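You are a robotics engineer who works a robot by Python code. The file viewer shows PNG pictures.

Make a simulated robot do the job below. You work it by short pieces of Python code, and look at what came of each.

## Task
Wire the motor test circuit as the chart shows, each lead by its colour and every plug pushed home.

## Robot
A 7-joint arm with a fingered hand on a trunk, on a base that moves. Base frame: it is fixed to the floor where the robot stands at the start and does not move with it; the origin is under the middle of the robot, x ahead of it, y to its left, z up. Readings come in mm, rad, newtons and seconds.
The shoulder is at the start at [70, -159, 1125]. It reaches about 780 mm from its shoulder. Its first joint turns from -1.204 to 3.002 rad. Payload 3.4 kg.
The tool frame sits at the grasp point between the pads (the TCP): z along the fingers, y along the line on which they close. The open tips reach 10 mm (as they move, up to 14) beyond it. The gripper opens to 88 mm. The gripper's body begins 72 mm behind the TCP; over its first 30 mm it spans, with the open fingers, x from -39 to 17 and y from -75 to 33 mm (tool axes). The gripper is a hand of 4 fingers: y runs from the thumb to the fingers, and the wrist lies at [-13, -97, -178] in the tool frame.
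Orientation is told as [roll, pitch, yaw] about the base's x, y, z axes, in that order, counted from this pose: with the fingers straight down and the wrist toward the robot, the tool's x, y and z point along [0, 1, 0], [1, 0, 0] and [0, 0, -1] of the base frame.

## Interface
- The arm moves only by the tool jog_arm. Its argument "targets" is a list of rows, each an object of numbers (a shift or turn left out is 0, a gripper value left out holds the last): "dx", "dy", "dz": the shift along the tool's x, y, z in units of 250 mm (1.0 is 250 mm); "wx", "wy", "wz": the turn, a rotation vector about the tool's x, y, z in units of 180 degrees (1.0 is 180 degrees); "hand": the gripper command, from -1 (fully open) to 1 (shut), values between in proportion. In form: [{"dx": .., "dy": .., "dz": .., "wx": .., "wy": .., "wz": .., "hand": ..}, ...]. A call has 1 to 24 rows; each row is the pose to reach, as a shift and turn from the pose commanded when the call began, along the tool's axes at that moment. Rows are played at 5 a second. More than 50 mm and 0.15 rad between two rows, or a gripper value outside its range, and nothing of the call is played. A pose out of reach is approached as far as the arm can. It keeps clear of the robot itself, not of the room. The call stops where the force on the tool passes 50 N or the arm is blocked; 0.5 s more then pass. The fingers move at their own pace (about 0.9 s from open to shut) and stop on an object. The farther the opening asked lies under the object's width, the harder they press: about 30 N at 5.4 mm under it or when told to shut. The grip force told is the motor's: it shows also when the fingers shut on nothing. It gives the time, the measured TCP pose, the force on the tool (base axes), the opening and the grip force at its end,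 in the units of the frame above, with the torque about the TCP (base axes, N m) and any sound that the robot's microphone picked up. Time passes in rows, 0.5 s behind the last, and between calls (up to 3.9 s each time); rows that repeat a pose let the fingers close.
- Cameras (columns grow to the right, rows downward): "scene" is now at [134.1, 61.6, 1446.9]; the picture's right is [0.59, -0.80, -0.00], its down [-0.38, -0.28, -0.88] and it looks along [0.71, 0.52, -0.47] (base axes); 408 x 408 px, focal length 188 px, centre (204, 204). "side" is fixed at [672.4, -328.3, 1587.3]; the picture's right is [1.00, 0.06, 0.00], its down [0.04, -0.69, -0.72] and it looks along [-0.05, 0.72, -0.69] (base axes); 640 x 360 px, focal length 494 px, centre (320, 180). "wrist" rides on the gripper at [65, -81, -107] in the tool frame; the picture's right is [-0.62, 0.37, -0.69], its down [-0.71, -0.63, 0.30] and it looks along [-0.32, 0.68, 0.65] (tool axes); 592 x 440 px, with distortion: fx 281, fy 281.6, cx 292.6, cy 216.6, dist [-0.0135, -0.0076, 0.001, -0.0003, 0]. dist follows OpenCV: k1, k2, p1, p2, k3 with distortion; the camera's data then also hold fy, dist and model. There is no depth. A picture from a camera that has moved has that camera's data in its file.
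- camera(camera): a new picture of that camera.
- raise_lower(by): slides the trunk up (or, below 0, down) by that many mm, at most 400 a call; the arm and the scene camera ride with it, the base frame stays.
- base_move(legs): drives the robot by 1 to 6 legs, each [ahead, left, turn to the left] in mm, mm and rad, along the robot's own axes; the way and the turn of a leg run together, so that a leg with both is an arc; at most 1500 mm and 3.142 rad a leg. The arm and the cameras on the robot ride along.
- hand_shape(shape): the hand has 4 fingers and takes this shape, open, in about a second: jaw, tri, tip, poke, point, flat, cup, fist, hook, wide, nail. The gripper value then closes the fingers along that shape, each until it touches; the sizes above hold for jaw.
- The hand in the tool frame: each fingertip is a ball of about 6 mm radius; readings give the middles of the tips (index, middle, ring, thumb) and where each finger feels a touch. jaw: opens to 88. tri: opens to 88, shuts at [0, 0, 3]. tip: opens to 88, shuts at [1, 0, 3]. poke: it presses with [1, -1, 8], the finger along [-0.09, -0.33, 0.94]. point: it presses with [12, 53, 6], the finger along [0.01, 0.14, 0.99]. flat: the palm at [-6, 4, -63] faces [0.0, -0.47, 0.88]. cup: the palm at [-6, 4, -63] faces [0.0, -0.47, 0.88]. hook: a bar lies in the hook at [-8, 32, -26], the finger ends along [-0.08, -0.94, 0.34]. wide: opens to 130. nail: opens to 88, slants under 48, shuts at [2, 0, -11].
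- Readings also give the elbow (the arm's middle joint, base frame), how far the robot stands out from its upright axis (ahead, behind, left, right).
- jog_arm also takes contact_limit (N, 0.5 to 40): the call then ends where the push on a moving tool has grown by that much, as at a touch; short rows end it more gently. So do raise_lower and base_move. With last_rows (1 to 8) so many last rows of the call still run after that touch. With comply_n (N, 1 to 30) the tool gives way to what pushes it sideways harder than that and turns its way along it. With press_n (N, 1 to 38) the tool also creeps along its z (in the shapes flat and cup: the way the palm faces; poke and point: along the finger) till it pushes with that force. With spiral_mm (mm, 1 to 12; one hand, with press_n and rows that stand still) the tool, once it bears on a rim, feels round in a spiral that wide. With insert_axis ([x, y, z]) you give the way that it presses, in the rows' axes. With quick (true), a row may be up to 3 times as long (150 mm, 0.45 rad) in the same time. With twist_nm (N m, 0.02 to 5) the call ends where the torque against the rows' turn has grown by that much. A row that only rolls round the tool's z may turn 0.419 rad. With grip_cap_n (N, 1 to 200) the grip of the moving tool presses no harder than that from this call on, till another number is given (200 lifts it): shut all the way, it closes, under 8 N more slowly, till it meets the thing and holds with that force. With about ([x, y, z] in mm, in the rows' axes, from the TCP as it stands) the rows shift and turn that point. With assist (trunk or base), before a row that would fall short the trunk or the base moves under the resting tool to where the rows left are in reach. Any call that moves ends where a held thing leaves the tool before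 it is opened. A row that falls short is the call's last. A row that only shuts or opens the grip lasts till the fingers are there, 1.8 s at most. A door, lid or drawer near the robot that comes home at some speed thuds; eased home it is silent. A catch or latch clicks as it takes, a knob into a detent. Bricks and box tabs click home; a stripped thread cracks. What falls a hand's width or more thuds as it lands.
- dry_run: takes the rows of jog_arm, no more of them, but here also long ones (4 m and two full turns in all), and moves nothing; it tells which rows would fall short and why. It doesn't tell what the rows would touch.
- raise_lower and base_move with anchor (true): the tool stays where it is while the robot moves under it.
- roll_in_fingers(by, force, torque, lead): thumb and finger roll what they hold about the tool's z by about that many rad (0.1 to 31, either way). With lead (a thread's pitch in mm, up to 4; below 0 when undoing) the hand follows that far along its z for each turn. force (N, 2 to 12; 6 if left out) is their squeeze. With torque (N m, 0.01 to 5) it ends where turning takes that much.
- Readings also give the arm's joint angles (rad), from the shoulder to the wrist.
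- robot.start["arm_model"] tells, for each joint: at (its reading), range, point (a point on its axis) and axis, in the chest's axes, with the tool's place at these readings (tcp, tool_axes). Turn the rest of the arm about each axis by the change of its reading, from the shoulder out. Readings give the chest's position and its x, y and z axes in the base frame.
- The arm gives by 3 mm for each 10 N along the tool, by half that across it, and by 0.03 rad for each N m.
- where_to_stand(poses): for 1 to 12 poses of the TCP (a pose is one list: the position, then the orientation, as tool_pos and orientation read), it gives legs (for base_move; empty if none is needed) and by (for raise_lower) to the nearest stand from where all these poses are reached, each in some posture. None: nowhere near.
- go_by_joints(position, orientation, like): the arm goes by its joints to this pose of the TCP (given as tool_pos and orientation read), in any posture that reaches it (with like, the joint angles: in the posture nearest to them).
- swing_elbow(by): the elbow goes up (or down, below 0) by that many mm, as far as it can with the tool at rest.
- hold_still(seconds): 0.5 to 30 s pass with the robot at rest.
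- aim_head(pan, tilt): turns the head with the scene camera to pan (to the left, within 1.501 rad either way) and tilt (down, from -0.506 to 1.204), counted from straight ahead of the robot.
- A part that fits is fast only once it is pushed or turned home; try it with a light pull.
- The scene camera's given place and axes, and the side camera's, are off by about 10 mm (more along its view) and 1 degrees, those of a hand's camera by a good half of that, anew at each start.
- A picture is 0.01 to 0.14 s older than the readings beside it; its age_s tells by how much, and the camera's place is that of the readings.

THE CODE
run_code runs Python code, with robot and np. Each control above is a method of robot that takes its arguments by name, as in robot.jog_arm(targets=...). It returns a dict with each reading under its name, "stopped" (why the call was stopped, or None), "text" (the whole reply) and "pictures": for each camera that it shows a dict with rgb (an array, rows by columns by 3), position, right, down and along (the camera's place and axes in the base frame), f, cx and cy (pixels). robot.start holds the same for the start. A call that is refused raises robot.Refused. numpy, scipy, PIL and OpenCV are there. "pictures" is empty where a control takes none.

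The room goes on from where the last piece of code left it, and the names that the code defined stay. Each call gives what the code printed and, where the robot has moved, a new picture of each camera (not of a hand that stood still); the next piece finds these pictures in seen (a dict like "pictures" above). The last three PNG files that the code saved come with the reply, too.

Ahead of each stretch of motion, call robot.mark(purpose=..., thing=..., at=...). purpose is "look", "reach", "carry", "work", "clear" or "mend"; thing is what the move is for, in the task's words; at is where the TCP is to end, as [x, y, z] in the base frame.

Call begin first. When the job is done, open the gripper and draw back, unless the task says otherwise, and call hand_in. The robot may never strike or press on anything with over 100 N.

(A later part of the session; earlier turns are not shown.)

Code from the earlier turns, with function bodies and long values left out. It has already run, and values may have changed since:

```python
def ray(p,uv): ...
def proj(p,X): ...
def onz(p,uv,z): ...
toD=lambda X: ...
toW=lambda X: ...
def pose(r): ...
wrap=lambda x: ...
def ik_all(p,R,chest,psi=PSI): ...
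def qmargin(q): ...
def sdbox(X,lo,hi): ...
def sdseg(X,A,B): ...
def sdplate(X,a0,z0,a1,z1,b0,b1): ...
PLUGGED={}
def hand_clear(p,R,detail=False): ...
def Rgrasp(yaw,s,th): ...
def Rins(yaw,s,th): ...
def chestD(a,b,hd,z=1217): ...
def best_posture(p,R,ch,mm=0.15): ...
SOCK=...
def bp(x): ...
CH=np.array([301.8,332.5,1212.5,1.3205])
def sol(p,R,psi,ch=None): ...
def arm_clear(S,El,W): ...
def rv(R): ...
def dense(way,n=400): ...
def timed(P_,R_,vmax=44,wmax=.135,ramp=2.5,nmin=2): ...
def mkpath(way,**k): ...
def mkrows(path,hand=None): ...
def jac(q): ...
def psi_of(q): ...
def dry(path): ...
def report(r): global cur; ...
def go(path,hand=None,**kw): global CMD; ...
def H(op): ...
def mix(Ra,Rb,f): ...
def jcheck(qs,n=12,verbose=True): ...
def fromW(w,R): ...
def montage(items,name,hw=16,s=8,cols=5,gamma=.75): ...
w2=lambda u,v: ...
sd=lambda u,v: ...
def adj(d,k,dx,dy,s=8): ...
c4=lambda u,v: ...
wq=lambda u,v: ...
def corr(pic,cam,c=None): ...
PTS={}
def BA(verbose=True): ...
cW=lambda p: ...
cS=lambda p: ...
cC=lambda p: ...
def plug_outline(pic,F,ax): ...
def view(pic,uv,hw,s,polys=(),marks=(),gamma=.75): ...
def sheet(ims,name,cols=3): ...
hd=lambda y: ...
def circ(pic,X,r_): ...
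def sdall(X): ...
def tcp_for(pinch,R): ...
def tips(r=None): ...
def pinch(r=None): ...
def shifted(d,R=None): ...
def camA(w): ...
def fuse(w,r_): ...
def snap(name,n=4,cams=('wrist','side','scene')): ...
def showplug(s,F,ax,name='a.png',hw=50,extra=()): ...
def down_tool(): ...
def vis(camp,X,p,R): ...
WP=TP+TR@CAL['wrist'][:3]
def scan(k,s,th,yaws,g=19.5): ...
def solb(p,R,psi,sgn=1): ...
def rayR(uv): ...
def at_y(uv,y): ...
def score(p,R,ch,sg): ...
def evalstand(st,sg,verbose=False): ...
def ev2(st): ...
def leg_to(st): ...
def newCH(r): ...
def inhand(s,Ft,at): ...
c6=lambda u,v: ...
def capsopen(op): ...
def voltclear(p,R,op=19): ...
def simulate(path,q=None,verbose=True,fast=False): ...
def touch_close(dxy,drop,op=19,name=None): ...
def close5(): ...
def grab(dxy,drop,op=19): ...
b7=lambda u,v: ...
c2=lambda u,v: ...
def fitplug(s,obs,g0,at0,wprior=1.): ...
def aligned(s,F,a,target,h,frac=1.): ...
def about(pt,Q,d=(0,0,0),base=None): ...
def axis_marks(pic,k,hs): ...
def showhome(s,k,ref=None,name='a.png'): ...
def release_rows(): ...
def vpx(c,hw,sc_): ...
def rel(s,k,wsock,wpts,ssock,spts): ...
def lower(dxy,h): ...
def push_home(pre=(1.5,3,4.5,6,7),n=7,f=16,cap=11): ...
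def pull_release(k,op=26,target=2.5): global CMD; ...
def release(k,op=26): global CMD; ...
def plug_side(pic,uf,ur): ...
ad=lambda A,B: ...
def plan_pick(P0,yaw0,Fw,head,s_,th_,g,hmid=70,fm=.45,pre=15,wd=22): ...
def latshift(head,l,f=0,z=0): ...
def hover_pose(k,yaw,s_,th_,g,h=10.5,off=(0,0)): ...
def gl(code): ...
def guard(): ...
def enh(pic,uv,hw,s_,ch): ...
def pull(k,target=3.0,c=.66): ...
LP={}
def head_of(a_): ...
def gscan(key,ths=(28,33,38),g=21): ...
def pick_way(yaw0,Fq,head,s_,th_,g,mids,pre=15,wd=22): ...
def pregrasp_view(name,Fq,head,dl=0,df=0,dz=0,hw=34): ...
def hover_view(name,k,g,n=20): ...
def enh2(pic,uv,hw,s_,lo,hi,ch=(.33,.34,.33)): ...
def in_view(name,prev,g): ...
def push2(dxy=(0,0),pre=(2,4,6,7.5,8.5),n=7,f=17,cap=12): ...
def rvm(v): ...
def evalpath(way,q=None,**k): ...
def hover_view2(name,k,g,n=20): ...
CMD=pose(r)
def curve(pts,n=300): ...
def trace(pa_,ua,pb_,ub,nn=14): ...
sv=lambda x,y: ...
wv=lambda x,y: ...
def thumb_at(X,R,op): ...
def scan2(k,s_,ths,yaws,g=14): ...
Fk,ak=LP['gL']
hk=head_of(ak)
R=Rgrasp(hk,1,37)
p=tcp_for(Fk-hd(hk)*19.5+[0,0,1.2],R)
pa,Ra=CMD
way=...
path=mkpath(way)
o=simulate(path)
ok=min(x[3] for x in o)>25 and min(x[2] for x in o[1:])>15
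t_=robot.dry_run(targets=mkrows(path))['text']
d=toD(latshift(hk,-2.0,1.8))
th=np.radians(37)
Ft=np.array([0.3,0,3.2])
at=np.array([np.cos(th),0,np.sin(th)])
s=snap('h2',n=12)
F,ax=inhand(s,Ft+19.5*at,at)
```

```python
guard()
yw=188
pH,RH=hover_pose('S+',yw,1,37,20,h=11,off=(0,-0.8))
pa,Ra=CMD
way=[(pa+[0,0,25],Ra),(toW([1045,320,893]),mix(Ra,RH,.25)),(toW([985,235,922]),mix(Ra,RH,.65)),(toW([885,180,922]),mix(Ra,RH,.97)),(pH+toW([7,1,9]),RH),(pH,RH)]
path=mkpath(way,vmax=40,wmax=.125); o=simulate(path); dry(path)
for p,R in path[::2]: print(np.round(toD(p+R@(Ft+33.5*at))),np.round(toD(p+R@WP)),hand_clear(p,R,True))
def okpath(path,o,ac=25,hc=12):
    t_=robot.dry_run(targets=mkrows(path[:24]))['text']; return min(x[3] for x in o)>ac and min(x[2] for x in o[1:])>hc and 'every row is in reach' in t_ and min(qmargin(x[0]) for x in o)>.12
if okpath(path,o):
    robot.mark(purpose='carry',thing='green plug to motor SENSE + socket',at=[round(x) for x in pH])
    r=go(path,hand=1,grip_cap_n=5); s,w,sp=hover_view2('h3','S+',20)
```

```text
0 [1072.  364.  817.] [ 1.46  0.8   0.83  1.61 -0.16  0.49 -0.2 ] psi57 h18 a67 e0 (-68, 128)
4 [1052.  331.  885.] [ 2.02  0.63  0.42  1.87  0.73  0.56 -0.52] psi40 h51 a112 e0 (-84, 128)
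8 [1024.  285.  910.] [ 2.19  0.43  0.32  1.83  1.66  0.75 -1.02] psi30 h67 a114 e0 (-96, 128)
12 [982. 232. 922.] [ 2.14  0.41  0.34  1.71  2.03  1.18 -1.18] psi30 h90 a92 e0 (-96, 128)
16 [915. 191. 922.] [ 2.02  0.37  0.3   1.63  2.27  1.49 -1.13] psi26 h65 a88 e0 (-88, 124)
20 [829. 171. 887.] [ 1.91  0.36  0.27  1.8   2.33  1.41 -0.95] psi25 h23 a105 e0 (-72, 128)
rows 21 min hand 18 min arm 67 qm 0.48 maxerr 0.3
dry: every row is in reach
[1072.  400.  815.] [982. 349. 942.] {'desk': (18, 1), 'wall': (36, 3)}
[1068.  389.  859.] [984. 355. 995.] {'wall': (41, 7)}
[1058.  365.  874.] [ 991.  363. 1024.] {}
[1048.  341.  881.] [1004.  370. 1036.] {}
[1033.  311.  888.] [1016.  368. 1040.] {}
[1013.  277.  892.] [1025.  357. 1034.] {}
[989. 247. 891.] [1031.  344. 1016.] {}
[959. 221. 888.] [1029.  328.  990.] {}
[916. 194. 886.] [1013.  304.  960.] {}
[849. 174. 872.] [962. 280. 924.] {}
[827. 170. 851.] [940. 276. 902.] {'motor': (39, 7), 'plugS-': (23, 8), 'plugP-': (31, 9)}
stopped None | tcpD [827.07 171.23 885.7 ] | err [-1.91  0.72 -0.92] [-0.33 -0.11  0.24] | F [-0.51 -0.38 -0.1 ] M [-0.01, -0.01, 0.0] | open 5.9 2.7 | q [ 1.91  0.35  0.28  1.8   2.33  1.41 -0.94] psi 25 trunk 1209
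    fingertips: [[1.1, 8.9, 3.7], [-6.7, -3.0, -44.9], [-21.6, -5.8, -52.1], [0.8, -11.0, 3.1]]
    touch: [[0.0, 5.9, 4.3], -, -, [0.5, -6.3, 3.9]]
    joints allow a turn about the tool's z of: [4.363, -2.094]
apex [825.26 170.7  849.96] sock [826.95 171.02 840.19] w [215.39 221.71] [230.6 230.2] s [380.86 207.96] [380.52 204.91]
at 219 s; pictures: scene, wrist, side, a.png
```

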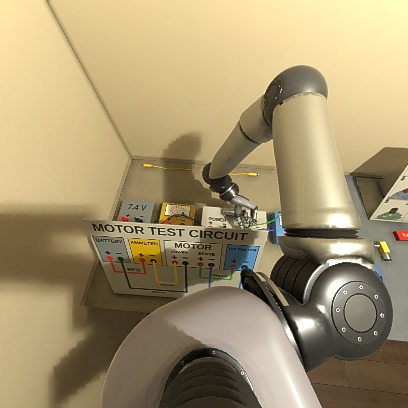

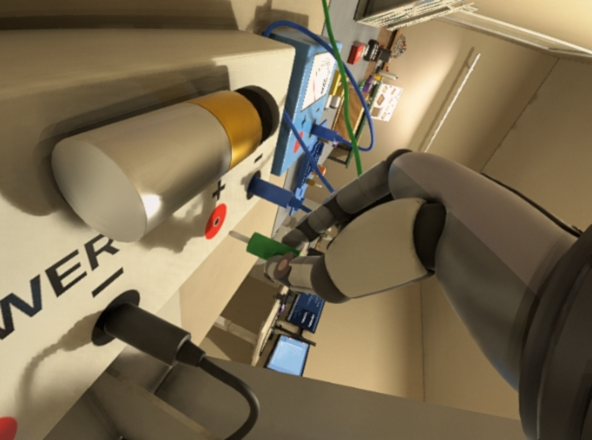

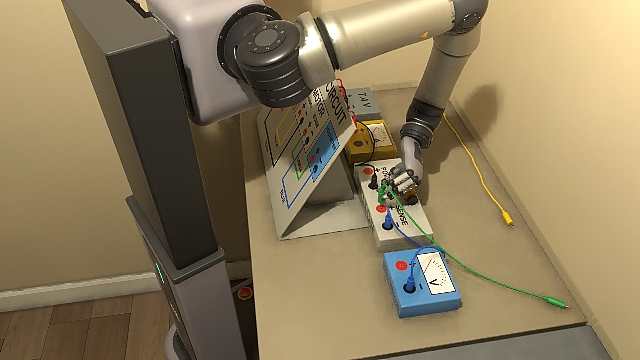

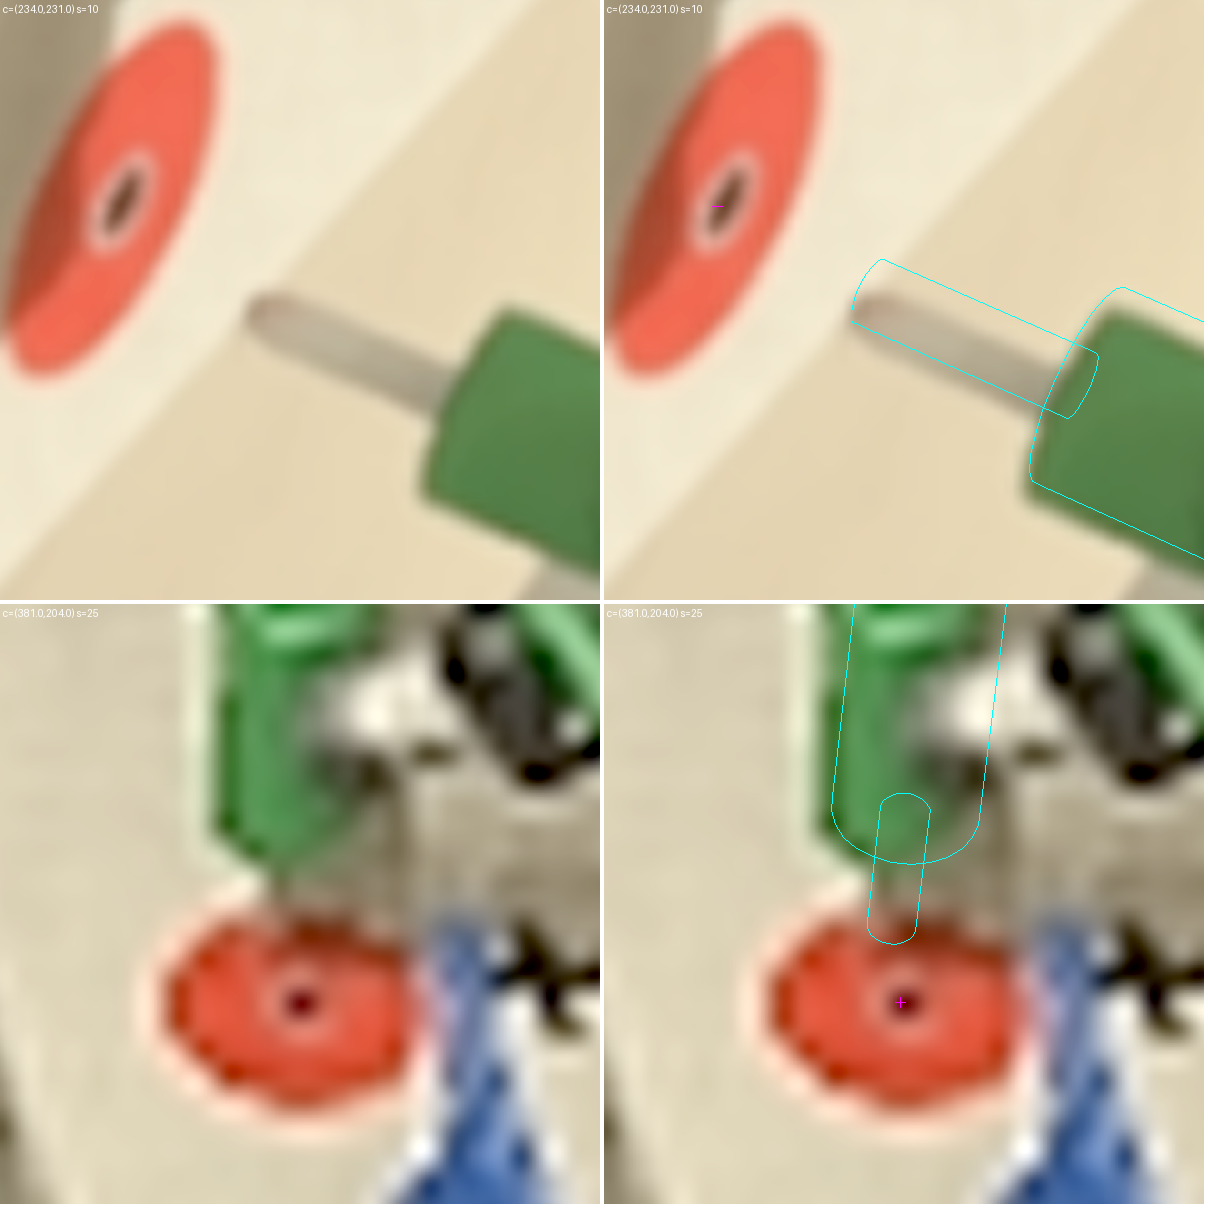

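```python
def aim(s,k,wh,wf,wa,sh,sf):
    w=cW(s['wrist']); X_=rel(s,k,np.array(wh),[wf],np.array(sh),[sf]); ow=proj(w,PTS[k])-np.array(wh)
    o_,d_=ray(w,np.array(wa)+ow); tt=((X_[0]-o_)[:2]@d_[:2])/(d_[:2]@d_[:2]); A_=toD(o_+d_*tt-PTS[k]); print('apex',A_,'pinch',toD(pinch(s['r'])-PTS[k]),'view dir',toD(d_)); return A_
A_=aim(s,'S+',(216.2,221.0),(250.5,240.7),(228.9,231.9),(381.0,207.96),(380.36,200.7))
```

```text
offsets [-0.81  0.71] [-0.14 -0.  ]
[-3.4  -0.06 22.3 ] [0.08 0.08]
apex [-3.71  0.27  8.68] pinch [-1.62  0.92 42.62] view dir [-0.7  -0.65 -0.32]
at 219 s; pictures: none, as the robot has not moved
```

```python
robot.mark(purpose='carry',thing='green plug into motor SENSE + socket',at=[round(x) for x in CMD[0]+toW([2.8,0,-18])])
r=lower((2.8,-0.2),8.9)
s,w,sp=hover_view2('h4','S+',20,n=10); print(toD(pinch(s['r'])-PTS['S+']))
```

```text
stopped stopped in row 8: the force on the tool changed by as much as was asked; the commanded pose now lies on the row's line, as far along as the tool got | tcpD [831.92 171.2  872.2 ] | err [0. 0. 0.] [0. 0. 0.] | F [ 0.75 -0.3   2.1 ] M [0.04, 0.02, -0.05] | open 5.3 3.6 | q [ 1.86  0.33  0.27  1.75  2.33  1.4  -0.96] psi 24 trunk 1209
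    fingertips: [[1.1, 9.6, 3.8], [-6.7, -3.0, -44.9], [-21.6, -5.8, -52.1], [0.7, -9.8, 2.7]]
    touch: [[0.2, 6.1, 3.5], -, -, [1.2, -6.1, 3.8]]
    joints allow a turn about the tool's z of: [4.363, -2.094]
    stopped in row 8: the force on the tool changed by as much as was asked; the commanded pose now lies on the row's line, as far along as the tool got
went down 13.4 depth 4.5
apex [829.43 170.24 836.23] sock [826.95 171.02 840.19] w [235.68 236.83] [230.6 230.2] s [380.86 207.96] [381.97 209.37]
[ 2.77 -0.47 29.03]
at 222 s; pictures: scene, wrist, side, a.png
```

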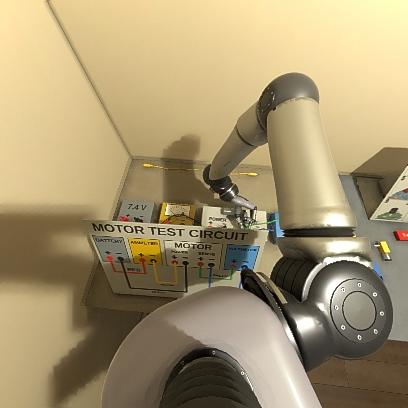

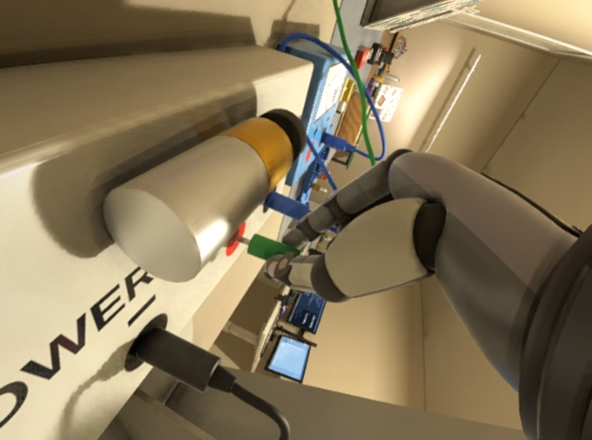

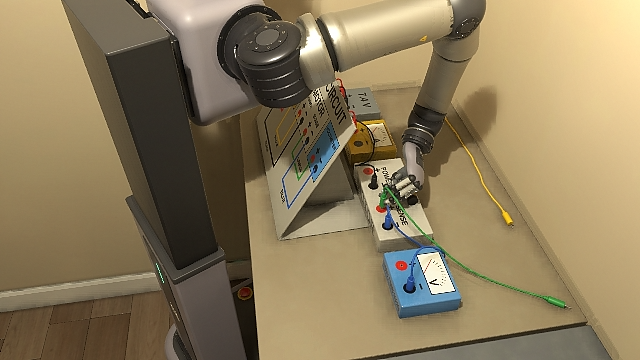

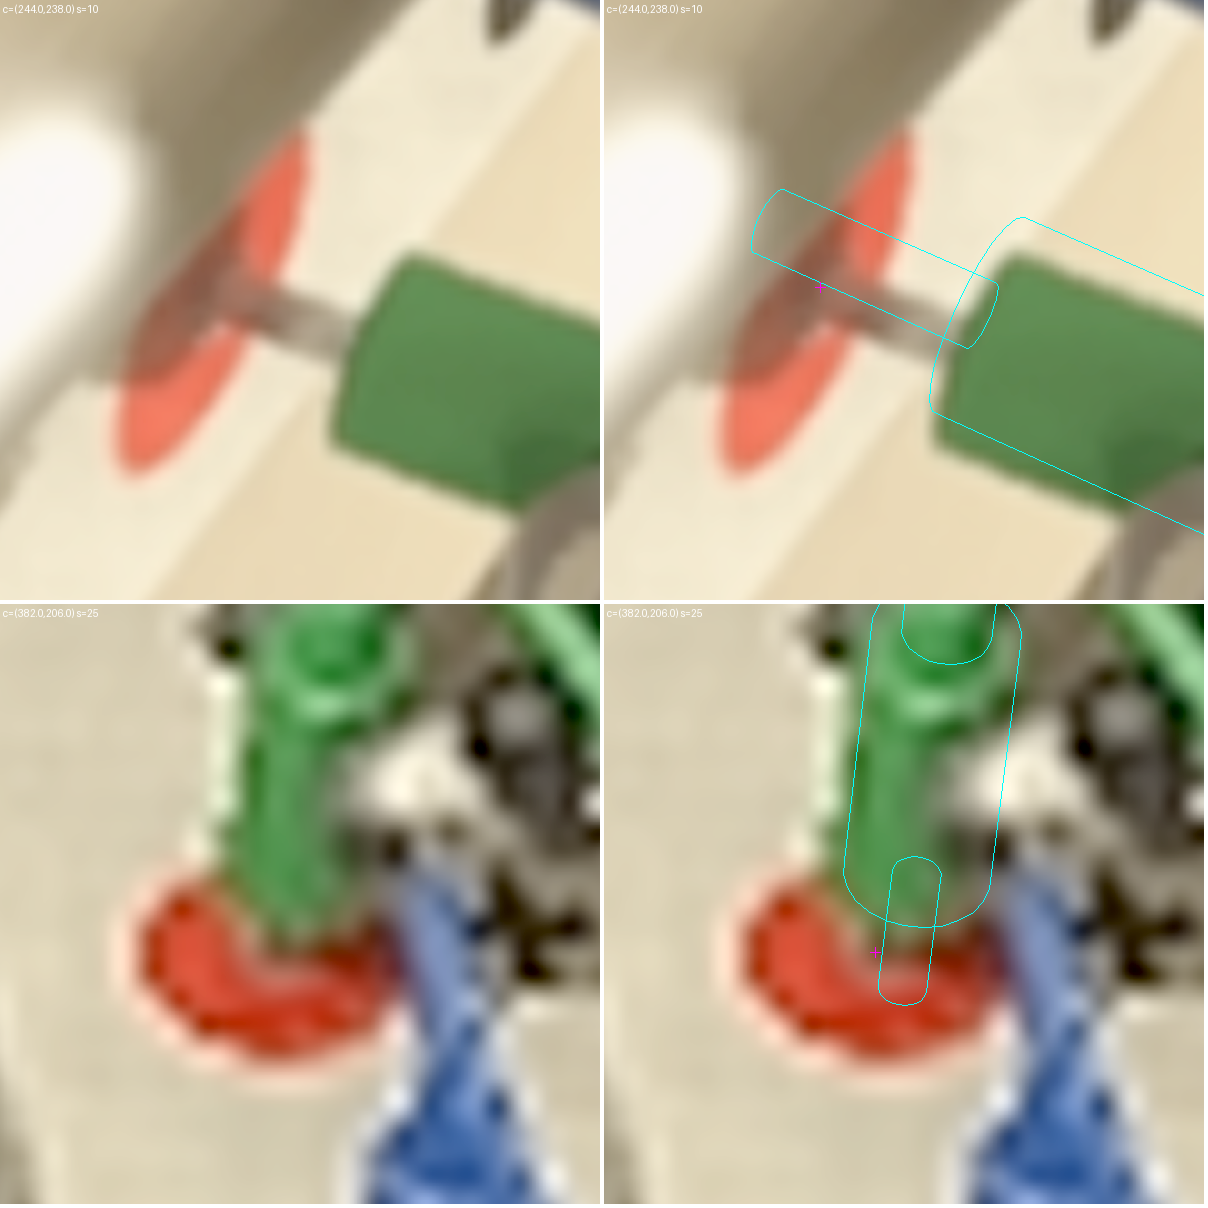

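```python
robot.mark(purpose='work',thing='green plug, push home in motor SENSE +',at=[round(x) for x in CMD[0]+[0,0,-11]])
r=push2((-1.6,0.3),pre=(1.5,3,4.5,5.5),n=3,f=6,cap=6)
s,w,sp=hover_view2('h5','S+',20,n=10); print(toD(pinch(s['r'])-PTS['S+']))
```

```text
stopped None | tcpD [830.31 170.18 867.8 ] | err [0. 0. 0.] [0. 0. 0.] | F [1.26 0.08 4.3 ] M [0.0, 0.0, -0.02] | open 4.9 6.7 | q [ 1.85  0.33  0.27  1.74  2.33  1.39 -0.96] psi 24 trunk 1209
    mean force: [0.39, 0.35, 4.1]
    fingertips: [[0.3, 9.3, 4.4], [-7.5, -2.3, -48.9], [-20.5, -2.4, -55.2], [0.7, -9.8, 2.7]]
    touch: [[1.1, 6.1, 5.0], -, -, [-0.6, -5.9, 3.6]]
    joints allow a turn about the tool's z of: [4.363, -2.094]
apex [828.26 170.   831.78] sock [826.95 171.02 840.19] w [242.65 238.74] [230.6 230.2] s [380.86 207.96] [381.27 211.01]
[ 1.21 -0.63 24.71]
at 223 s; pictures: scene, wrist, side, a.png
```

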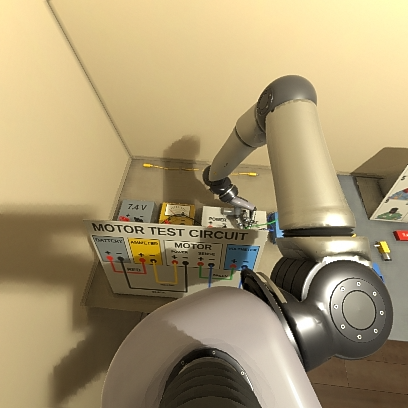

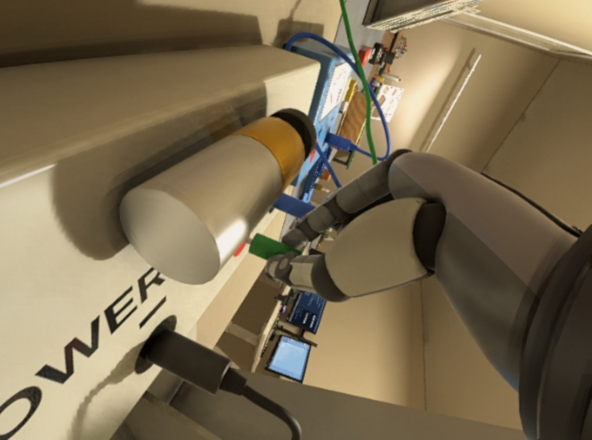

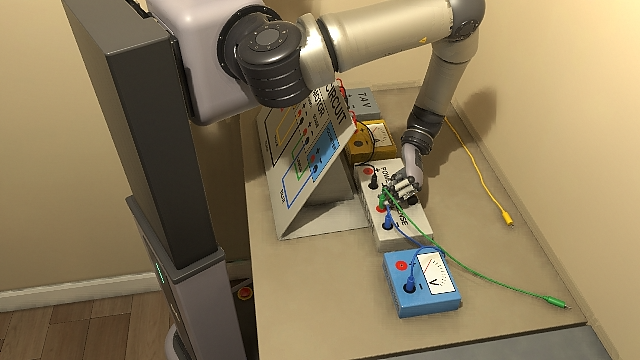

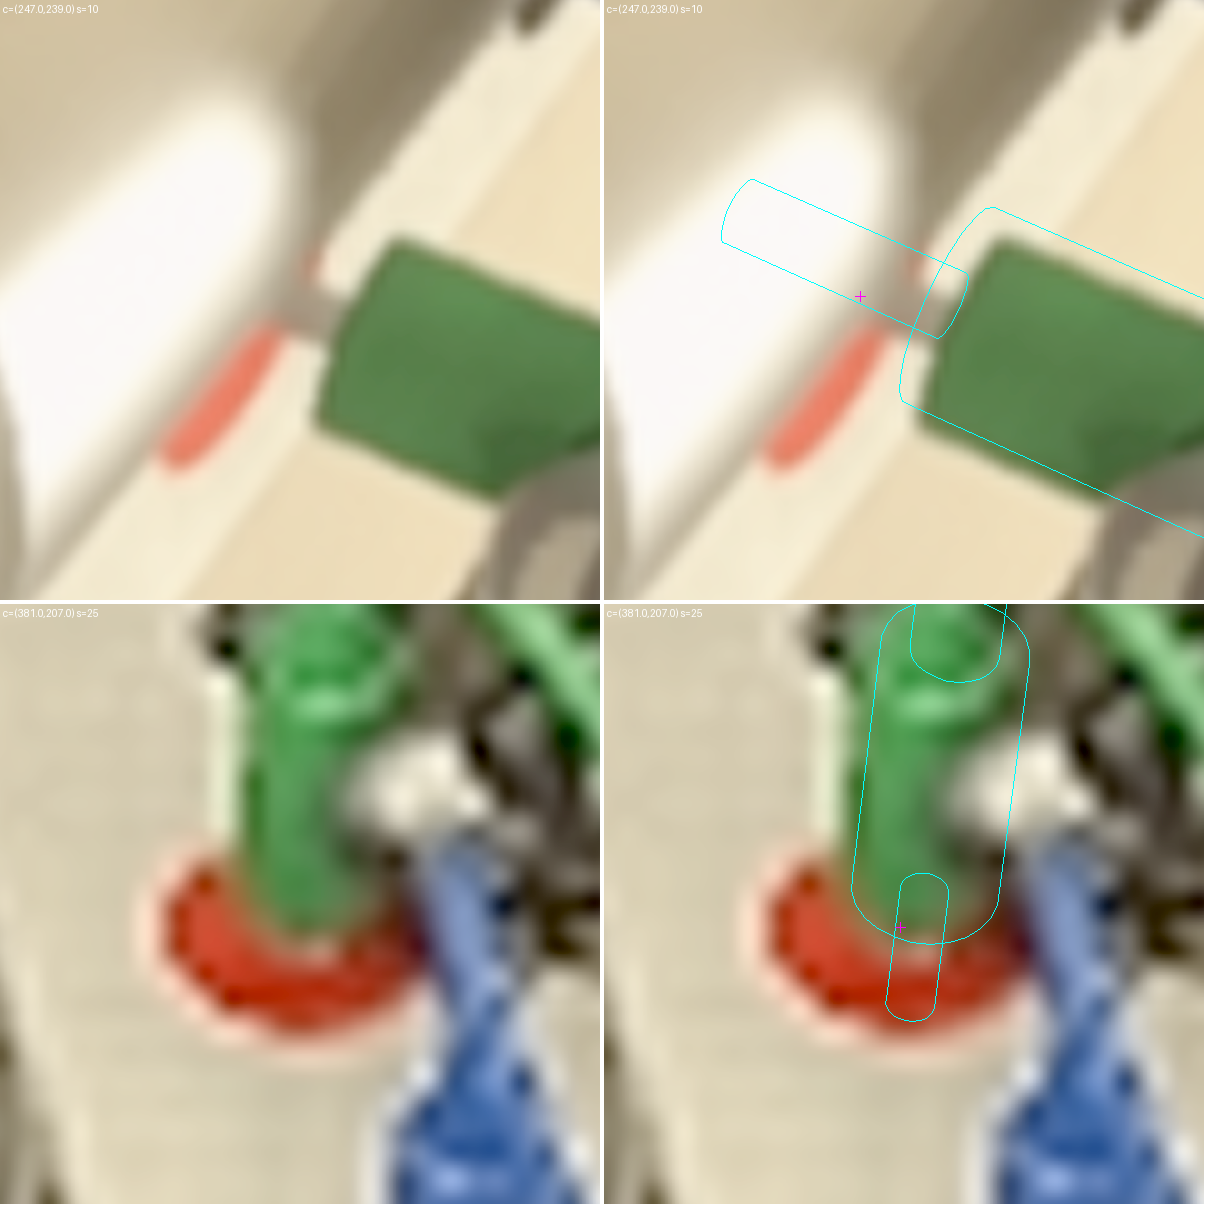

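```python
def recentre(dxy,up):
    global CMD
    d=toW([dxy[0],dxy[1],up])
    r=go([shifted([0,0,up*.7]),shifted(d),shifted(d)]+[shifted(d)]*3,hand=[H(15),H(15),1,1,1,1],grip_cap_n=6); CMD=pose(r); return r
r=recentre((-1.6,0.4),3.2)
s,w,sp=hover_view2('h6','S+',20,n=8); print(toD(tips(s['r'])[[0,3]]-PTS['S+']))
```

```text
stopped None | tcpD [827.94 171.   870.2 ] | err [-0.77  0.43 -0.8 ] [-0.04 -0.12 -0.06] | F [ 0.68  0.24 -0.7 ] M [-0.02, 0.0, -0.03] | open 8.8 5.8 | q [ 1.86  0.33  0.27  1.76  2.33  1.39 -0.95] psi 24 trunk 1209
    mean force: [0.25, 0.29, -0.2]
    fingertips: [[0.8, 9.9, 2.8], [-7.6, -3.5, -47.2], [-20.8, -6.0, -53.9], [-0.1, -9.8, 3.5]]
    touch: [[-0.3, 5.8, 3.4], -, -, [0.0, -6.2, 3.2]]
    joints allow a turn about the tool's z of: [4.363, -2.094]
apex [826.01 170.66 834.54] sock [826.95 171.02 840.19] w [239.29 233.27] [230.6 230.2] s [380.86 207.96] [380.24 210.02]
[[ 1.13 -9.88 27.74]
 [-2.8   9.45 27.93]]
at 226 s; pictures: scene, wrist, side, a.png
```

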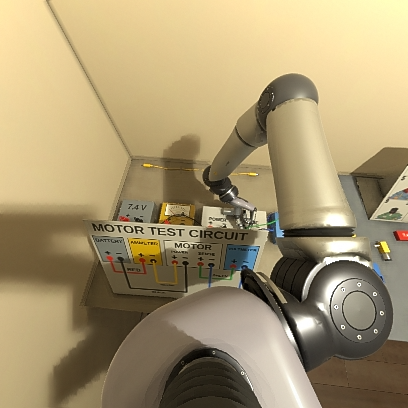

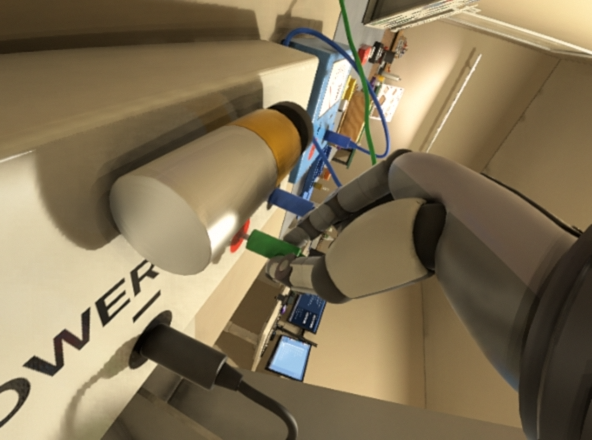

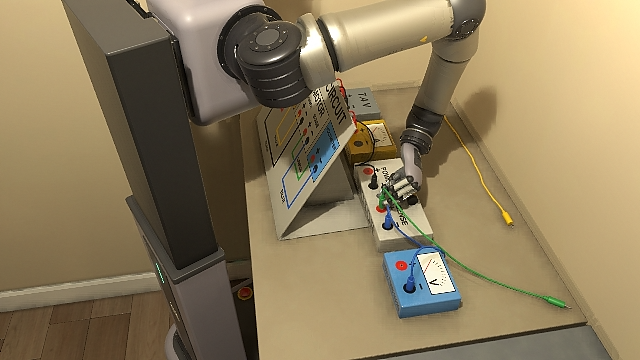

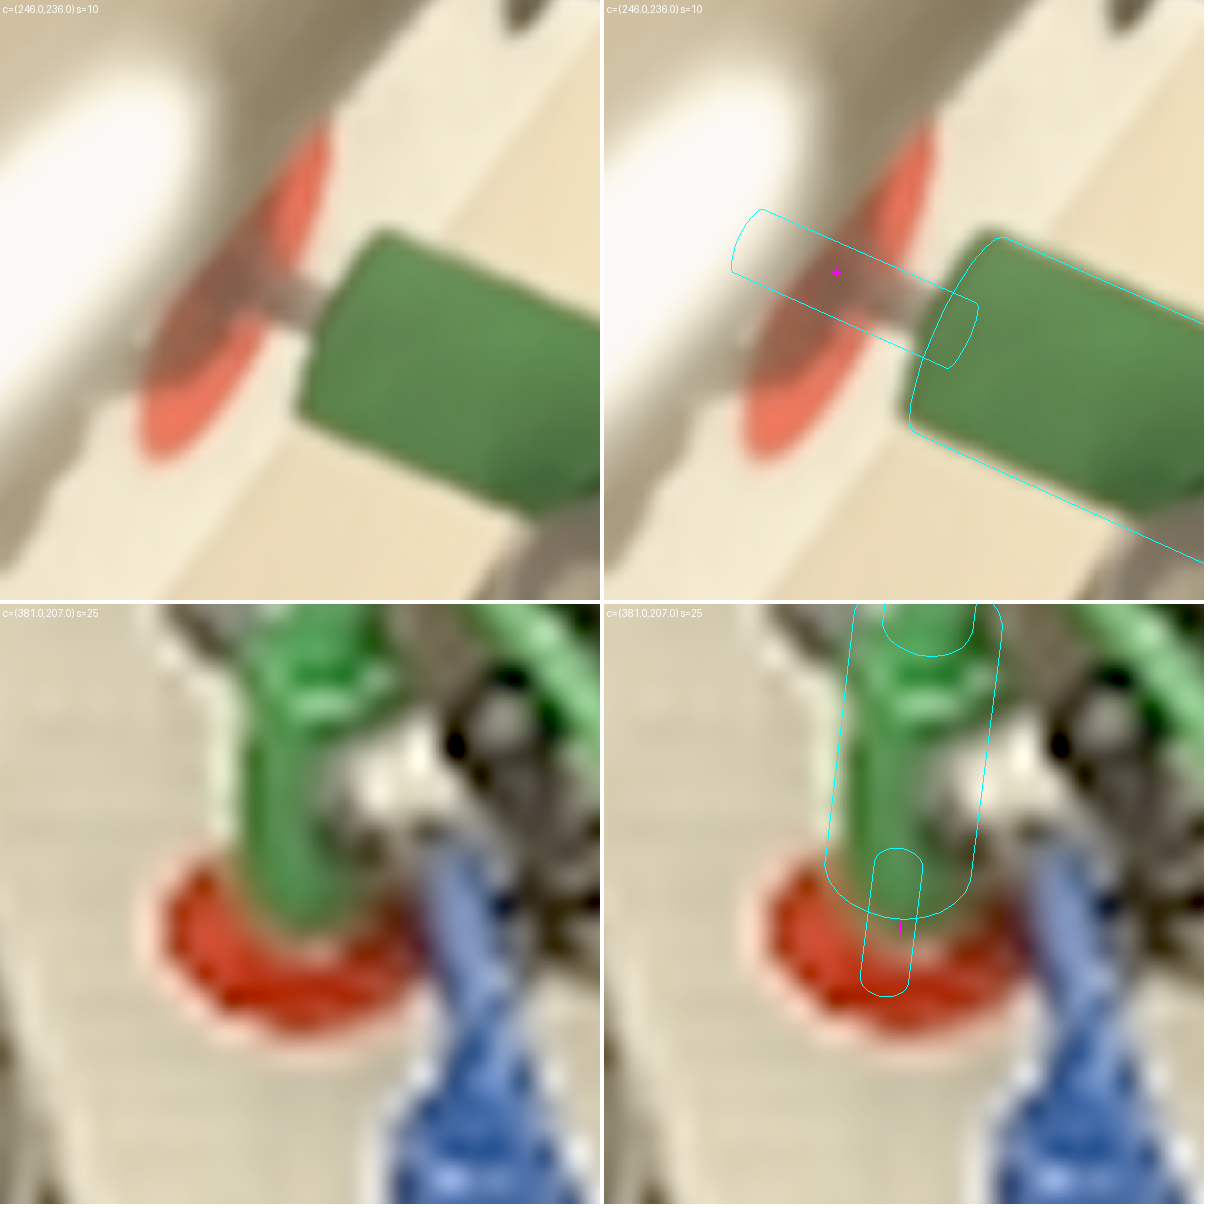

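```python
r=push2((-0.4,0),pre=(1.5,3,4.5,6,7),n=7,f=16,cap=11)
s=snap('h7',n=6); print(pinch(s['r'])[2]-840.3); showhome(s,'S+')
if 'snap' in r['text']: r=pull('S+',c=.72)
```

```text
stopped None | tcpD [828.36 171.41 857.7 ] | err [0. 0. 0.] [0. 0. 0.] | F [ 2.19  0.46 11.  ] M [-0.02, 0.02, 0.05] | open 8.5 11.1 | q [ 1.81  0.33  0.27  1.72  2.32  1.38 -0.95] psi 24 trunk 1209
    mean force: [1.32, 0.81, 10.69]
    fingertips: [[0.8, 9.9, 2.8], [-7.4, -2.0, -48.5], [-21.5, -4.2, -54.9], [-0.8, -9.3, 1.8]]
    touch: [[0.1, 7.1, 2.8], -, -, [-1.4, -5.4, 3.6]]
    joints allow a turn about the tool's z of: [4.363, -2.094]
    heard: snap
15.89983529702522
stopped None | tcpD [828.9  171.48 864.6 ] | err [ 0.53  0.07 -3.18] [ 0.06  0.01 -0.  ] | F [1.01 1.49 0.4 ] M [0.03, 0.0, 0.0] | open 5.8 6.4 | q [ 1.84  0.33  0.27  1.75  2.32  1.38 -0.94] psi 24 trunk 1209
    mean force: [-0.11, 1.29, 0.12]
    fingertips: [[0.8, 9.9, 2.8], [-7.4, -2.0, -48.5], [-21.5, -4.2, -54.9], [2.8, -10.1, 3.7]]
    touch: [[0.1, 6.1, 4.0], -, -, [1.6, -5.9, 4.0]]
    joints allow a turn about the tool's z of: [4.363, -2.094]
up 10.1 pinch height 20.7
at 230 s; pictures: scene, wrist, side, a.png, b.png
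```

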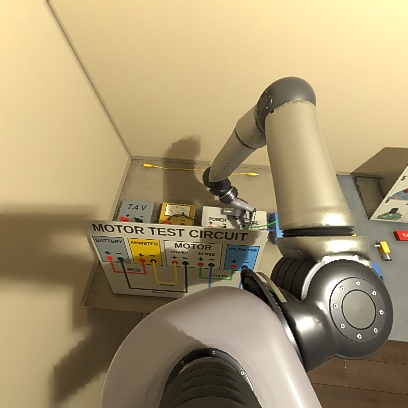

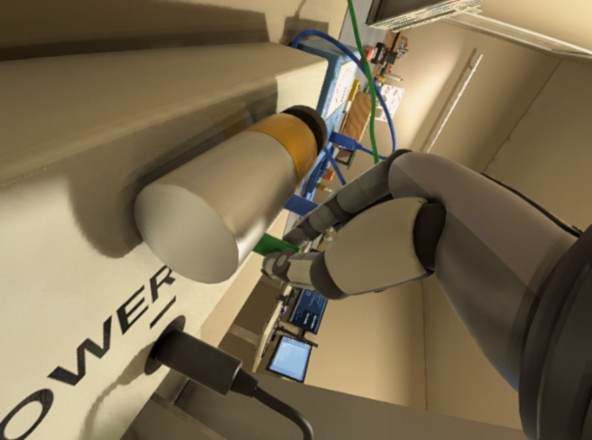

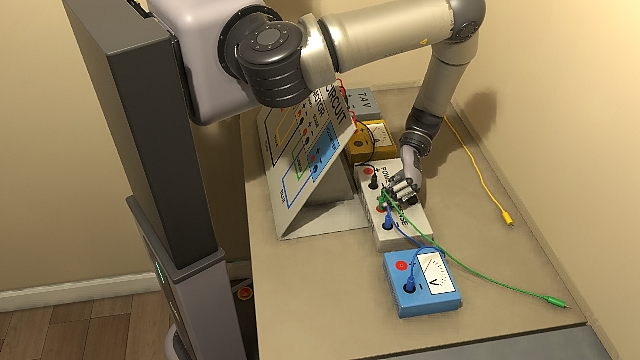

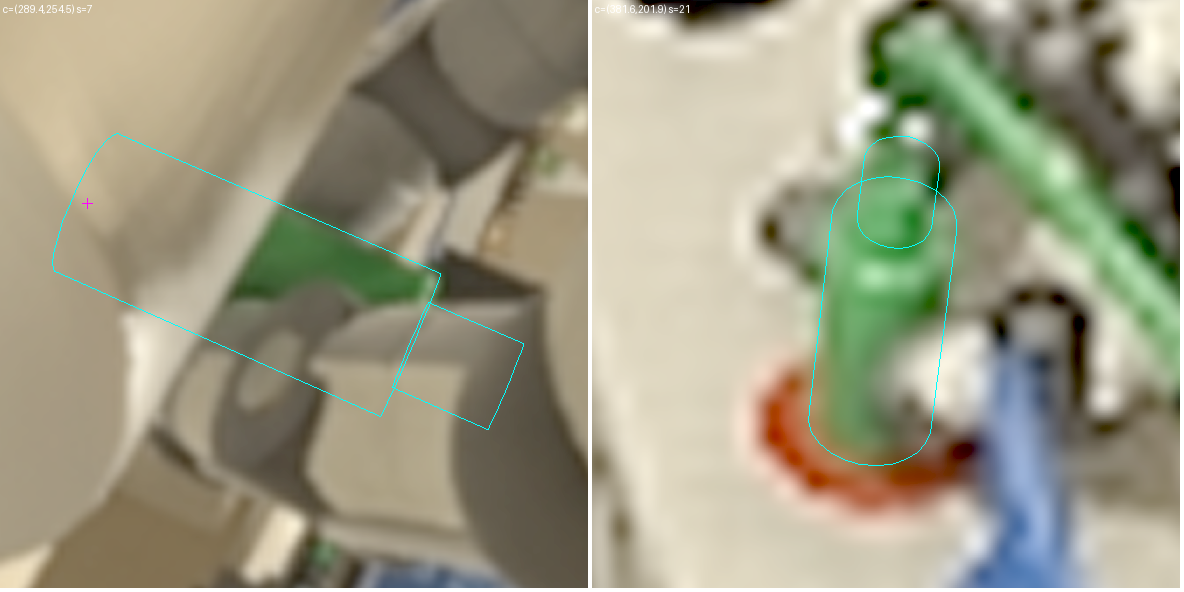

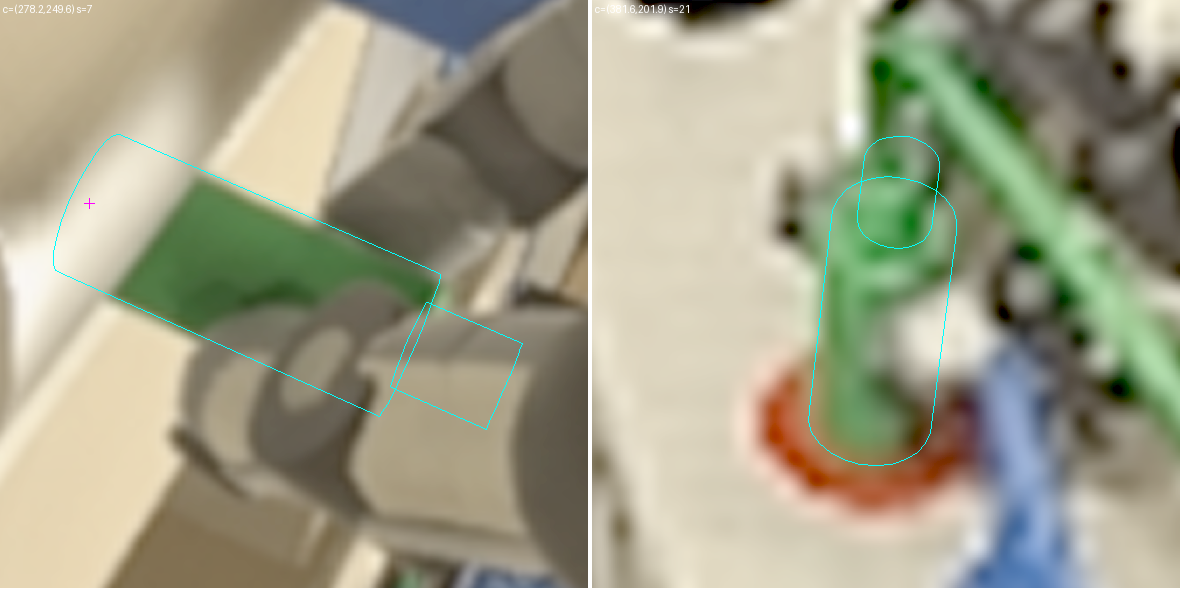

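```python
r=go([shifted([0,0,z]) for z in(2,3,3,3)],hand=1,grip_cap_n=7)
s=snap('h8',n=14); showhome(s,'S+',name='b.png'); sp=cS(s['side']); sc=cC(s['scene'])
sheet([view(sp,(557,302),18,16,gamma=.8),view(sp,(470,250),110,2.7,gamma=.8)],'a.png',3)
```

```text
stopped None | tcpD [828.   172.02 866.6 ] | err [-0.36  0.61 -4.18] [ 0.06  0.01 -0.  ] | F [ 0.8   1.86 -1.8 ] M [0.02, 0.01, 0.0] | open 6.1 7.2 | q [ 1.85  0.34  0.27  1.76  2.32  1.38 -0.94] psi 24 trunk 1209
    mean force: [0.49, 1.8, -2.18]
    fingertips: [[0.8, 9.9, 2.8], [-7.4, -2.0, -48.5], [-21.5, -4.2, -54.9], [2.8, -10.1, 3.7]]
    touch: [[-0.1, 6.3, 3.0], -, -, [3.2, -6.4, 4.6]]
    joints allow a turn about the tool's z of: [4.363, -2.094]
at 231 s; pictures: scene, wrist, side, b.png, a.png
```

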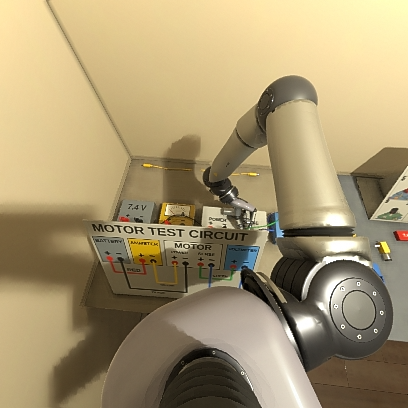

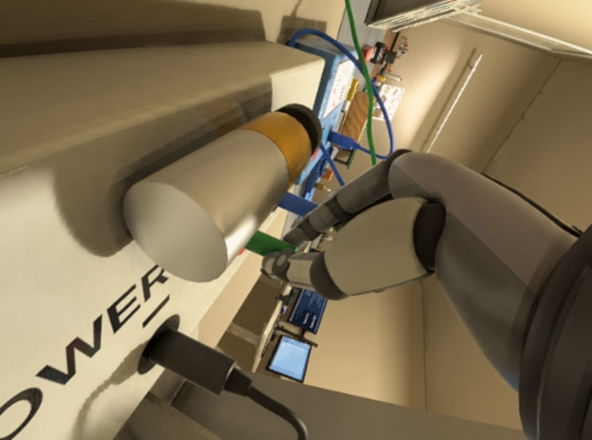

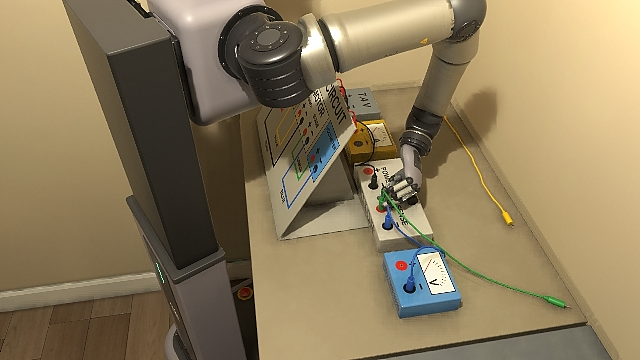

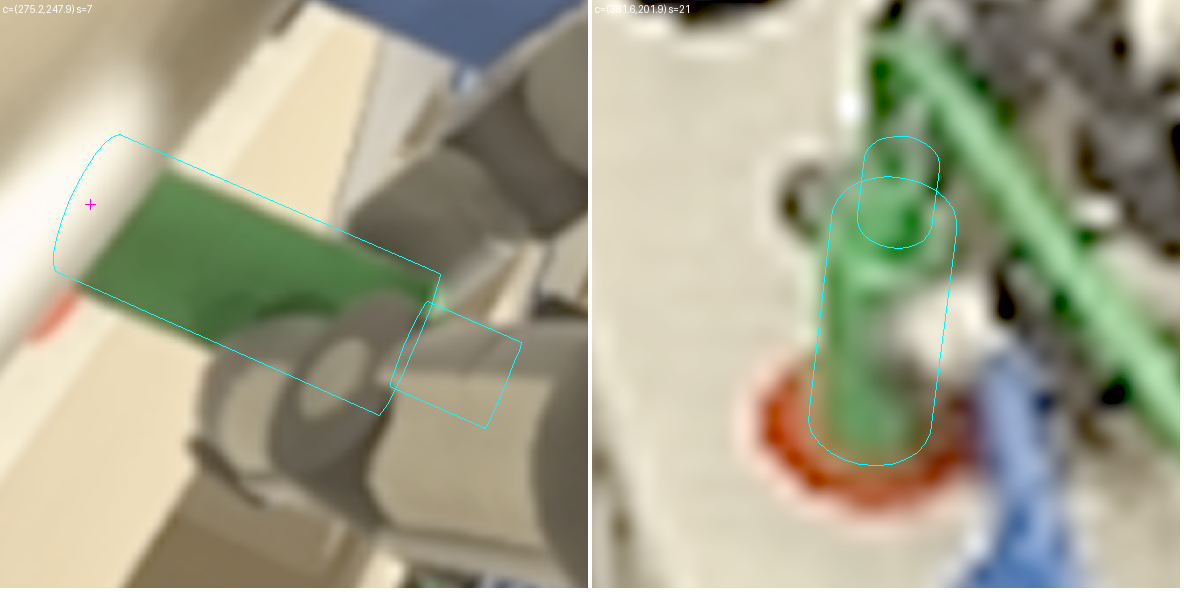

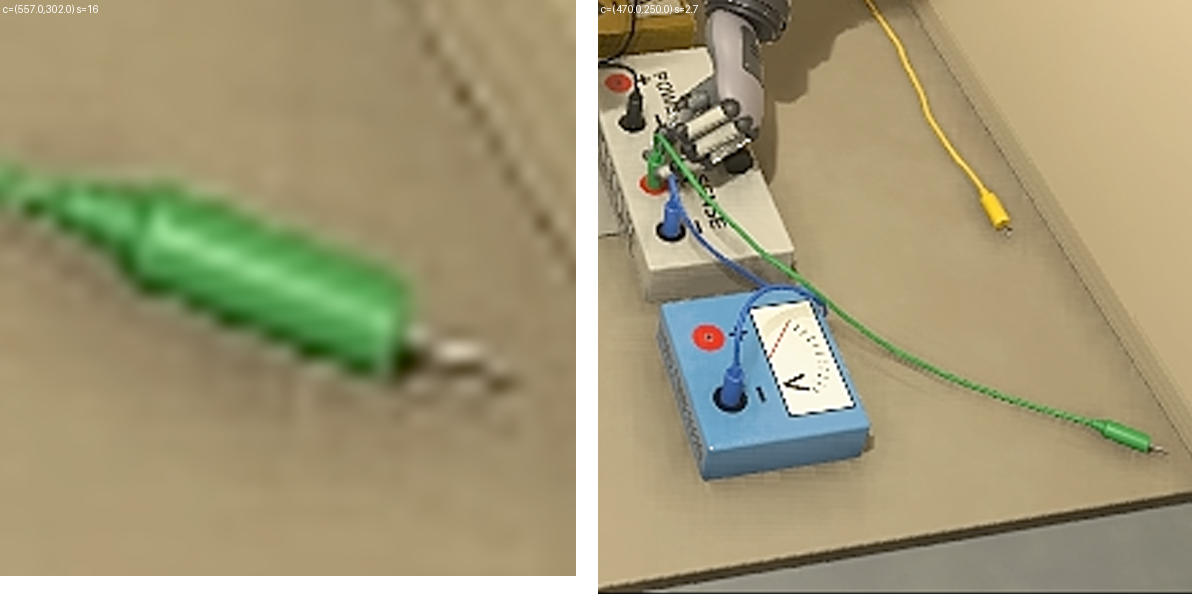

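```python
guard(); PLUGGED['S+']=SOCK['S+']
LP['gR']=plug_side(sp,(563.8,304.6),(548.4,298.5)); print(toD(onz(sp,(571.2,307.75),806.3))); gscan('gR',(33,38))
Fk,ak=LP['gR']; hk=head_of(ak)
for s_ in(1,-1): print(s_,ad(CMD[1],Rgrasp(hk,s_,35)),[(y,ad(Rgrasp(hk,s_,35),Rins(y,s_,35))) for y in(170,185,200,215)])
scan2('V+',-1,(33,38),range(160,240,10),g=16)
print('blue'); print(toD(onz(sp,(444,256),805)))
```

```text
front [1094.91  -92.48  806.3 ] len 26.7 heading -39.7
[1104.4  -100.96  806.3 ]
gR 1 33 {'desk': (13, 1), 'wall': (-12, 18)} c36 psi-64 d503 rng(-80, 96) cam [1129.   -5.  935.]
gR 1 38 {'desk': (9, 1), 'wall': (-2, 18)} c46 psi-20 d499 rng(-80, 96) cam [1121.    2.  934.]
gR -1 33 {'desk': (13, 8), 'boxes': (19, 18), 'wall': (31, 1)} c90 psi-16 d470 rng(-88, 119) cam [935. -76. 867.]
gR -1 38 {'desk': (12, 8), 'boxes': (7, 18), 'wall': (34, 1)} c78 psi-32 d463 rng(-84, 116) cam [931. -73. 857.]
1 98 [(170, 94), (185, 98), (200, 104), (215, 112)]
-1 133 [(170, 94), (185, 98), (200, 104), (215, 112)]
V+ -1 33 160 {'boxes': 4, 'plugV-': 8} c76 psi-40 d487 rng(-56, 100)
V+ -1 33 170 {'boxes': 4, 'plugV-': 13} c76 psi-36 d490 rng(-59, 92)
V+ -1 33 180 {'boxes': 4, 'plugV-': 18} c81 psi-24 d491 rng(-64, 59)
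V+ -1 33 190 {'boxes': 4, 'plugV-': 23} c89 psi-8 d489 rng(-68, 68)
V+ -1 33 200 {'boxes': 4} c86 psi-12 d485 rng(-76, 72)
V+ -1 33 210 {'boxes': 4} c83 psi-16 d478 rng(-80, 68)
V+ -1 33 220 {'boxes': 4} c86 psi-8 d469 rng(-80, 68)
V+ -1 33 230 {'boxes': 4, 'plugS-': 18} c90 psi4 d457 rng(-76, 64)
V+ -1 38 160 {'boxes': 8, 'plugV-': 6} c84 psi-36 d473 rng(-64, 104)
V+ -1 38 170 {'boxes': 8, 'plugV-': 13} c84 psi-32 d477 rng(-64, 96)
V+ -1 38 180 {'boxes': 8, 'plugV-': 17} c88 psi-24 d478 rng(-68, 88)
V+ -1 38 190 {'boxes': 8, 'plugV-': 22} c95 psi-8 d477 rng(-72, 64)
V+ -1 38 200 {'boxes': 8} c93 psi-8 d473 rng(-80, 68)
V+ -1 38 210 {'boxes': 8} c90 psi-12 d466 rng(-84, 76)
V+ -1 38 220 {'boxes': 8} c92 psi-8 d457 rng(-84, 72)
V+ -1 38 230 {'boxes': 8, 'plugS-': 18} c97 psi12 d446 rng(-80, 72)
blue
[924.46  53.69 805.  ]
at 231 s; pictures: none, as the robot has not moved
```

```python
w=cW(s['wrist']); sheet([view(sp,(420,240),60,6,gamma=.8),view(w,(340,110),110,3.27,gamma=.7)],'a.png',2)
```

```text
at 231 s; pictures: a.png
```

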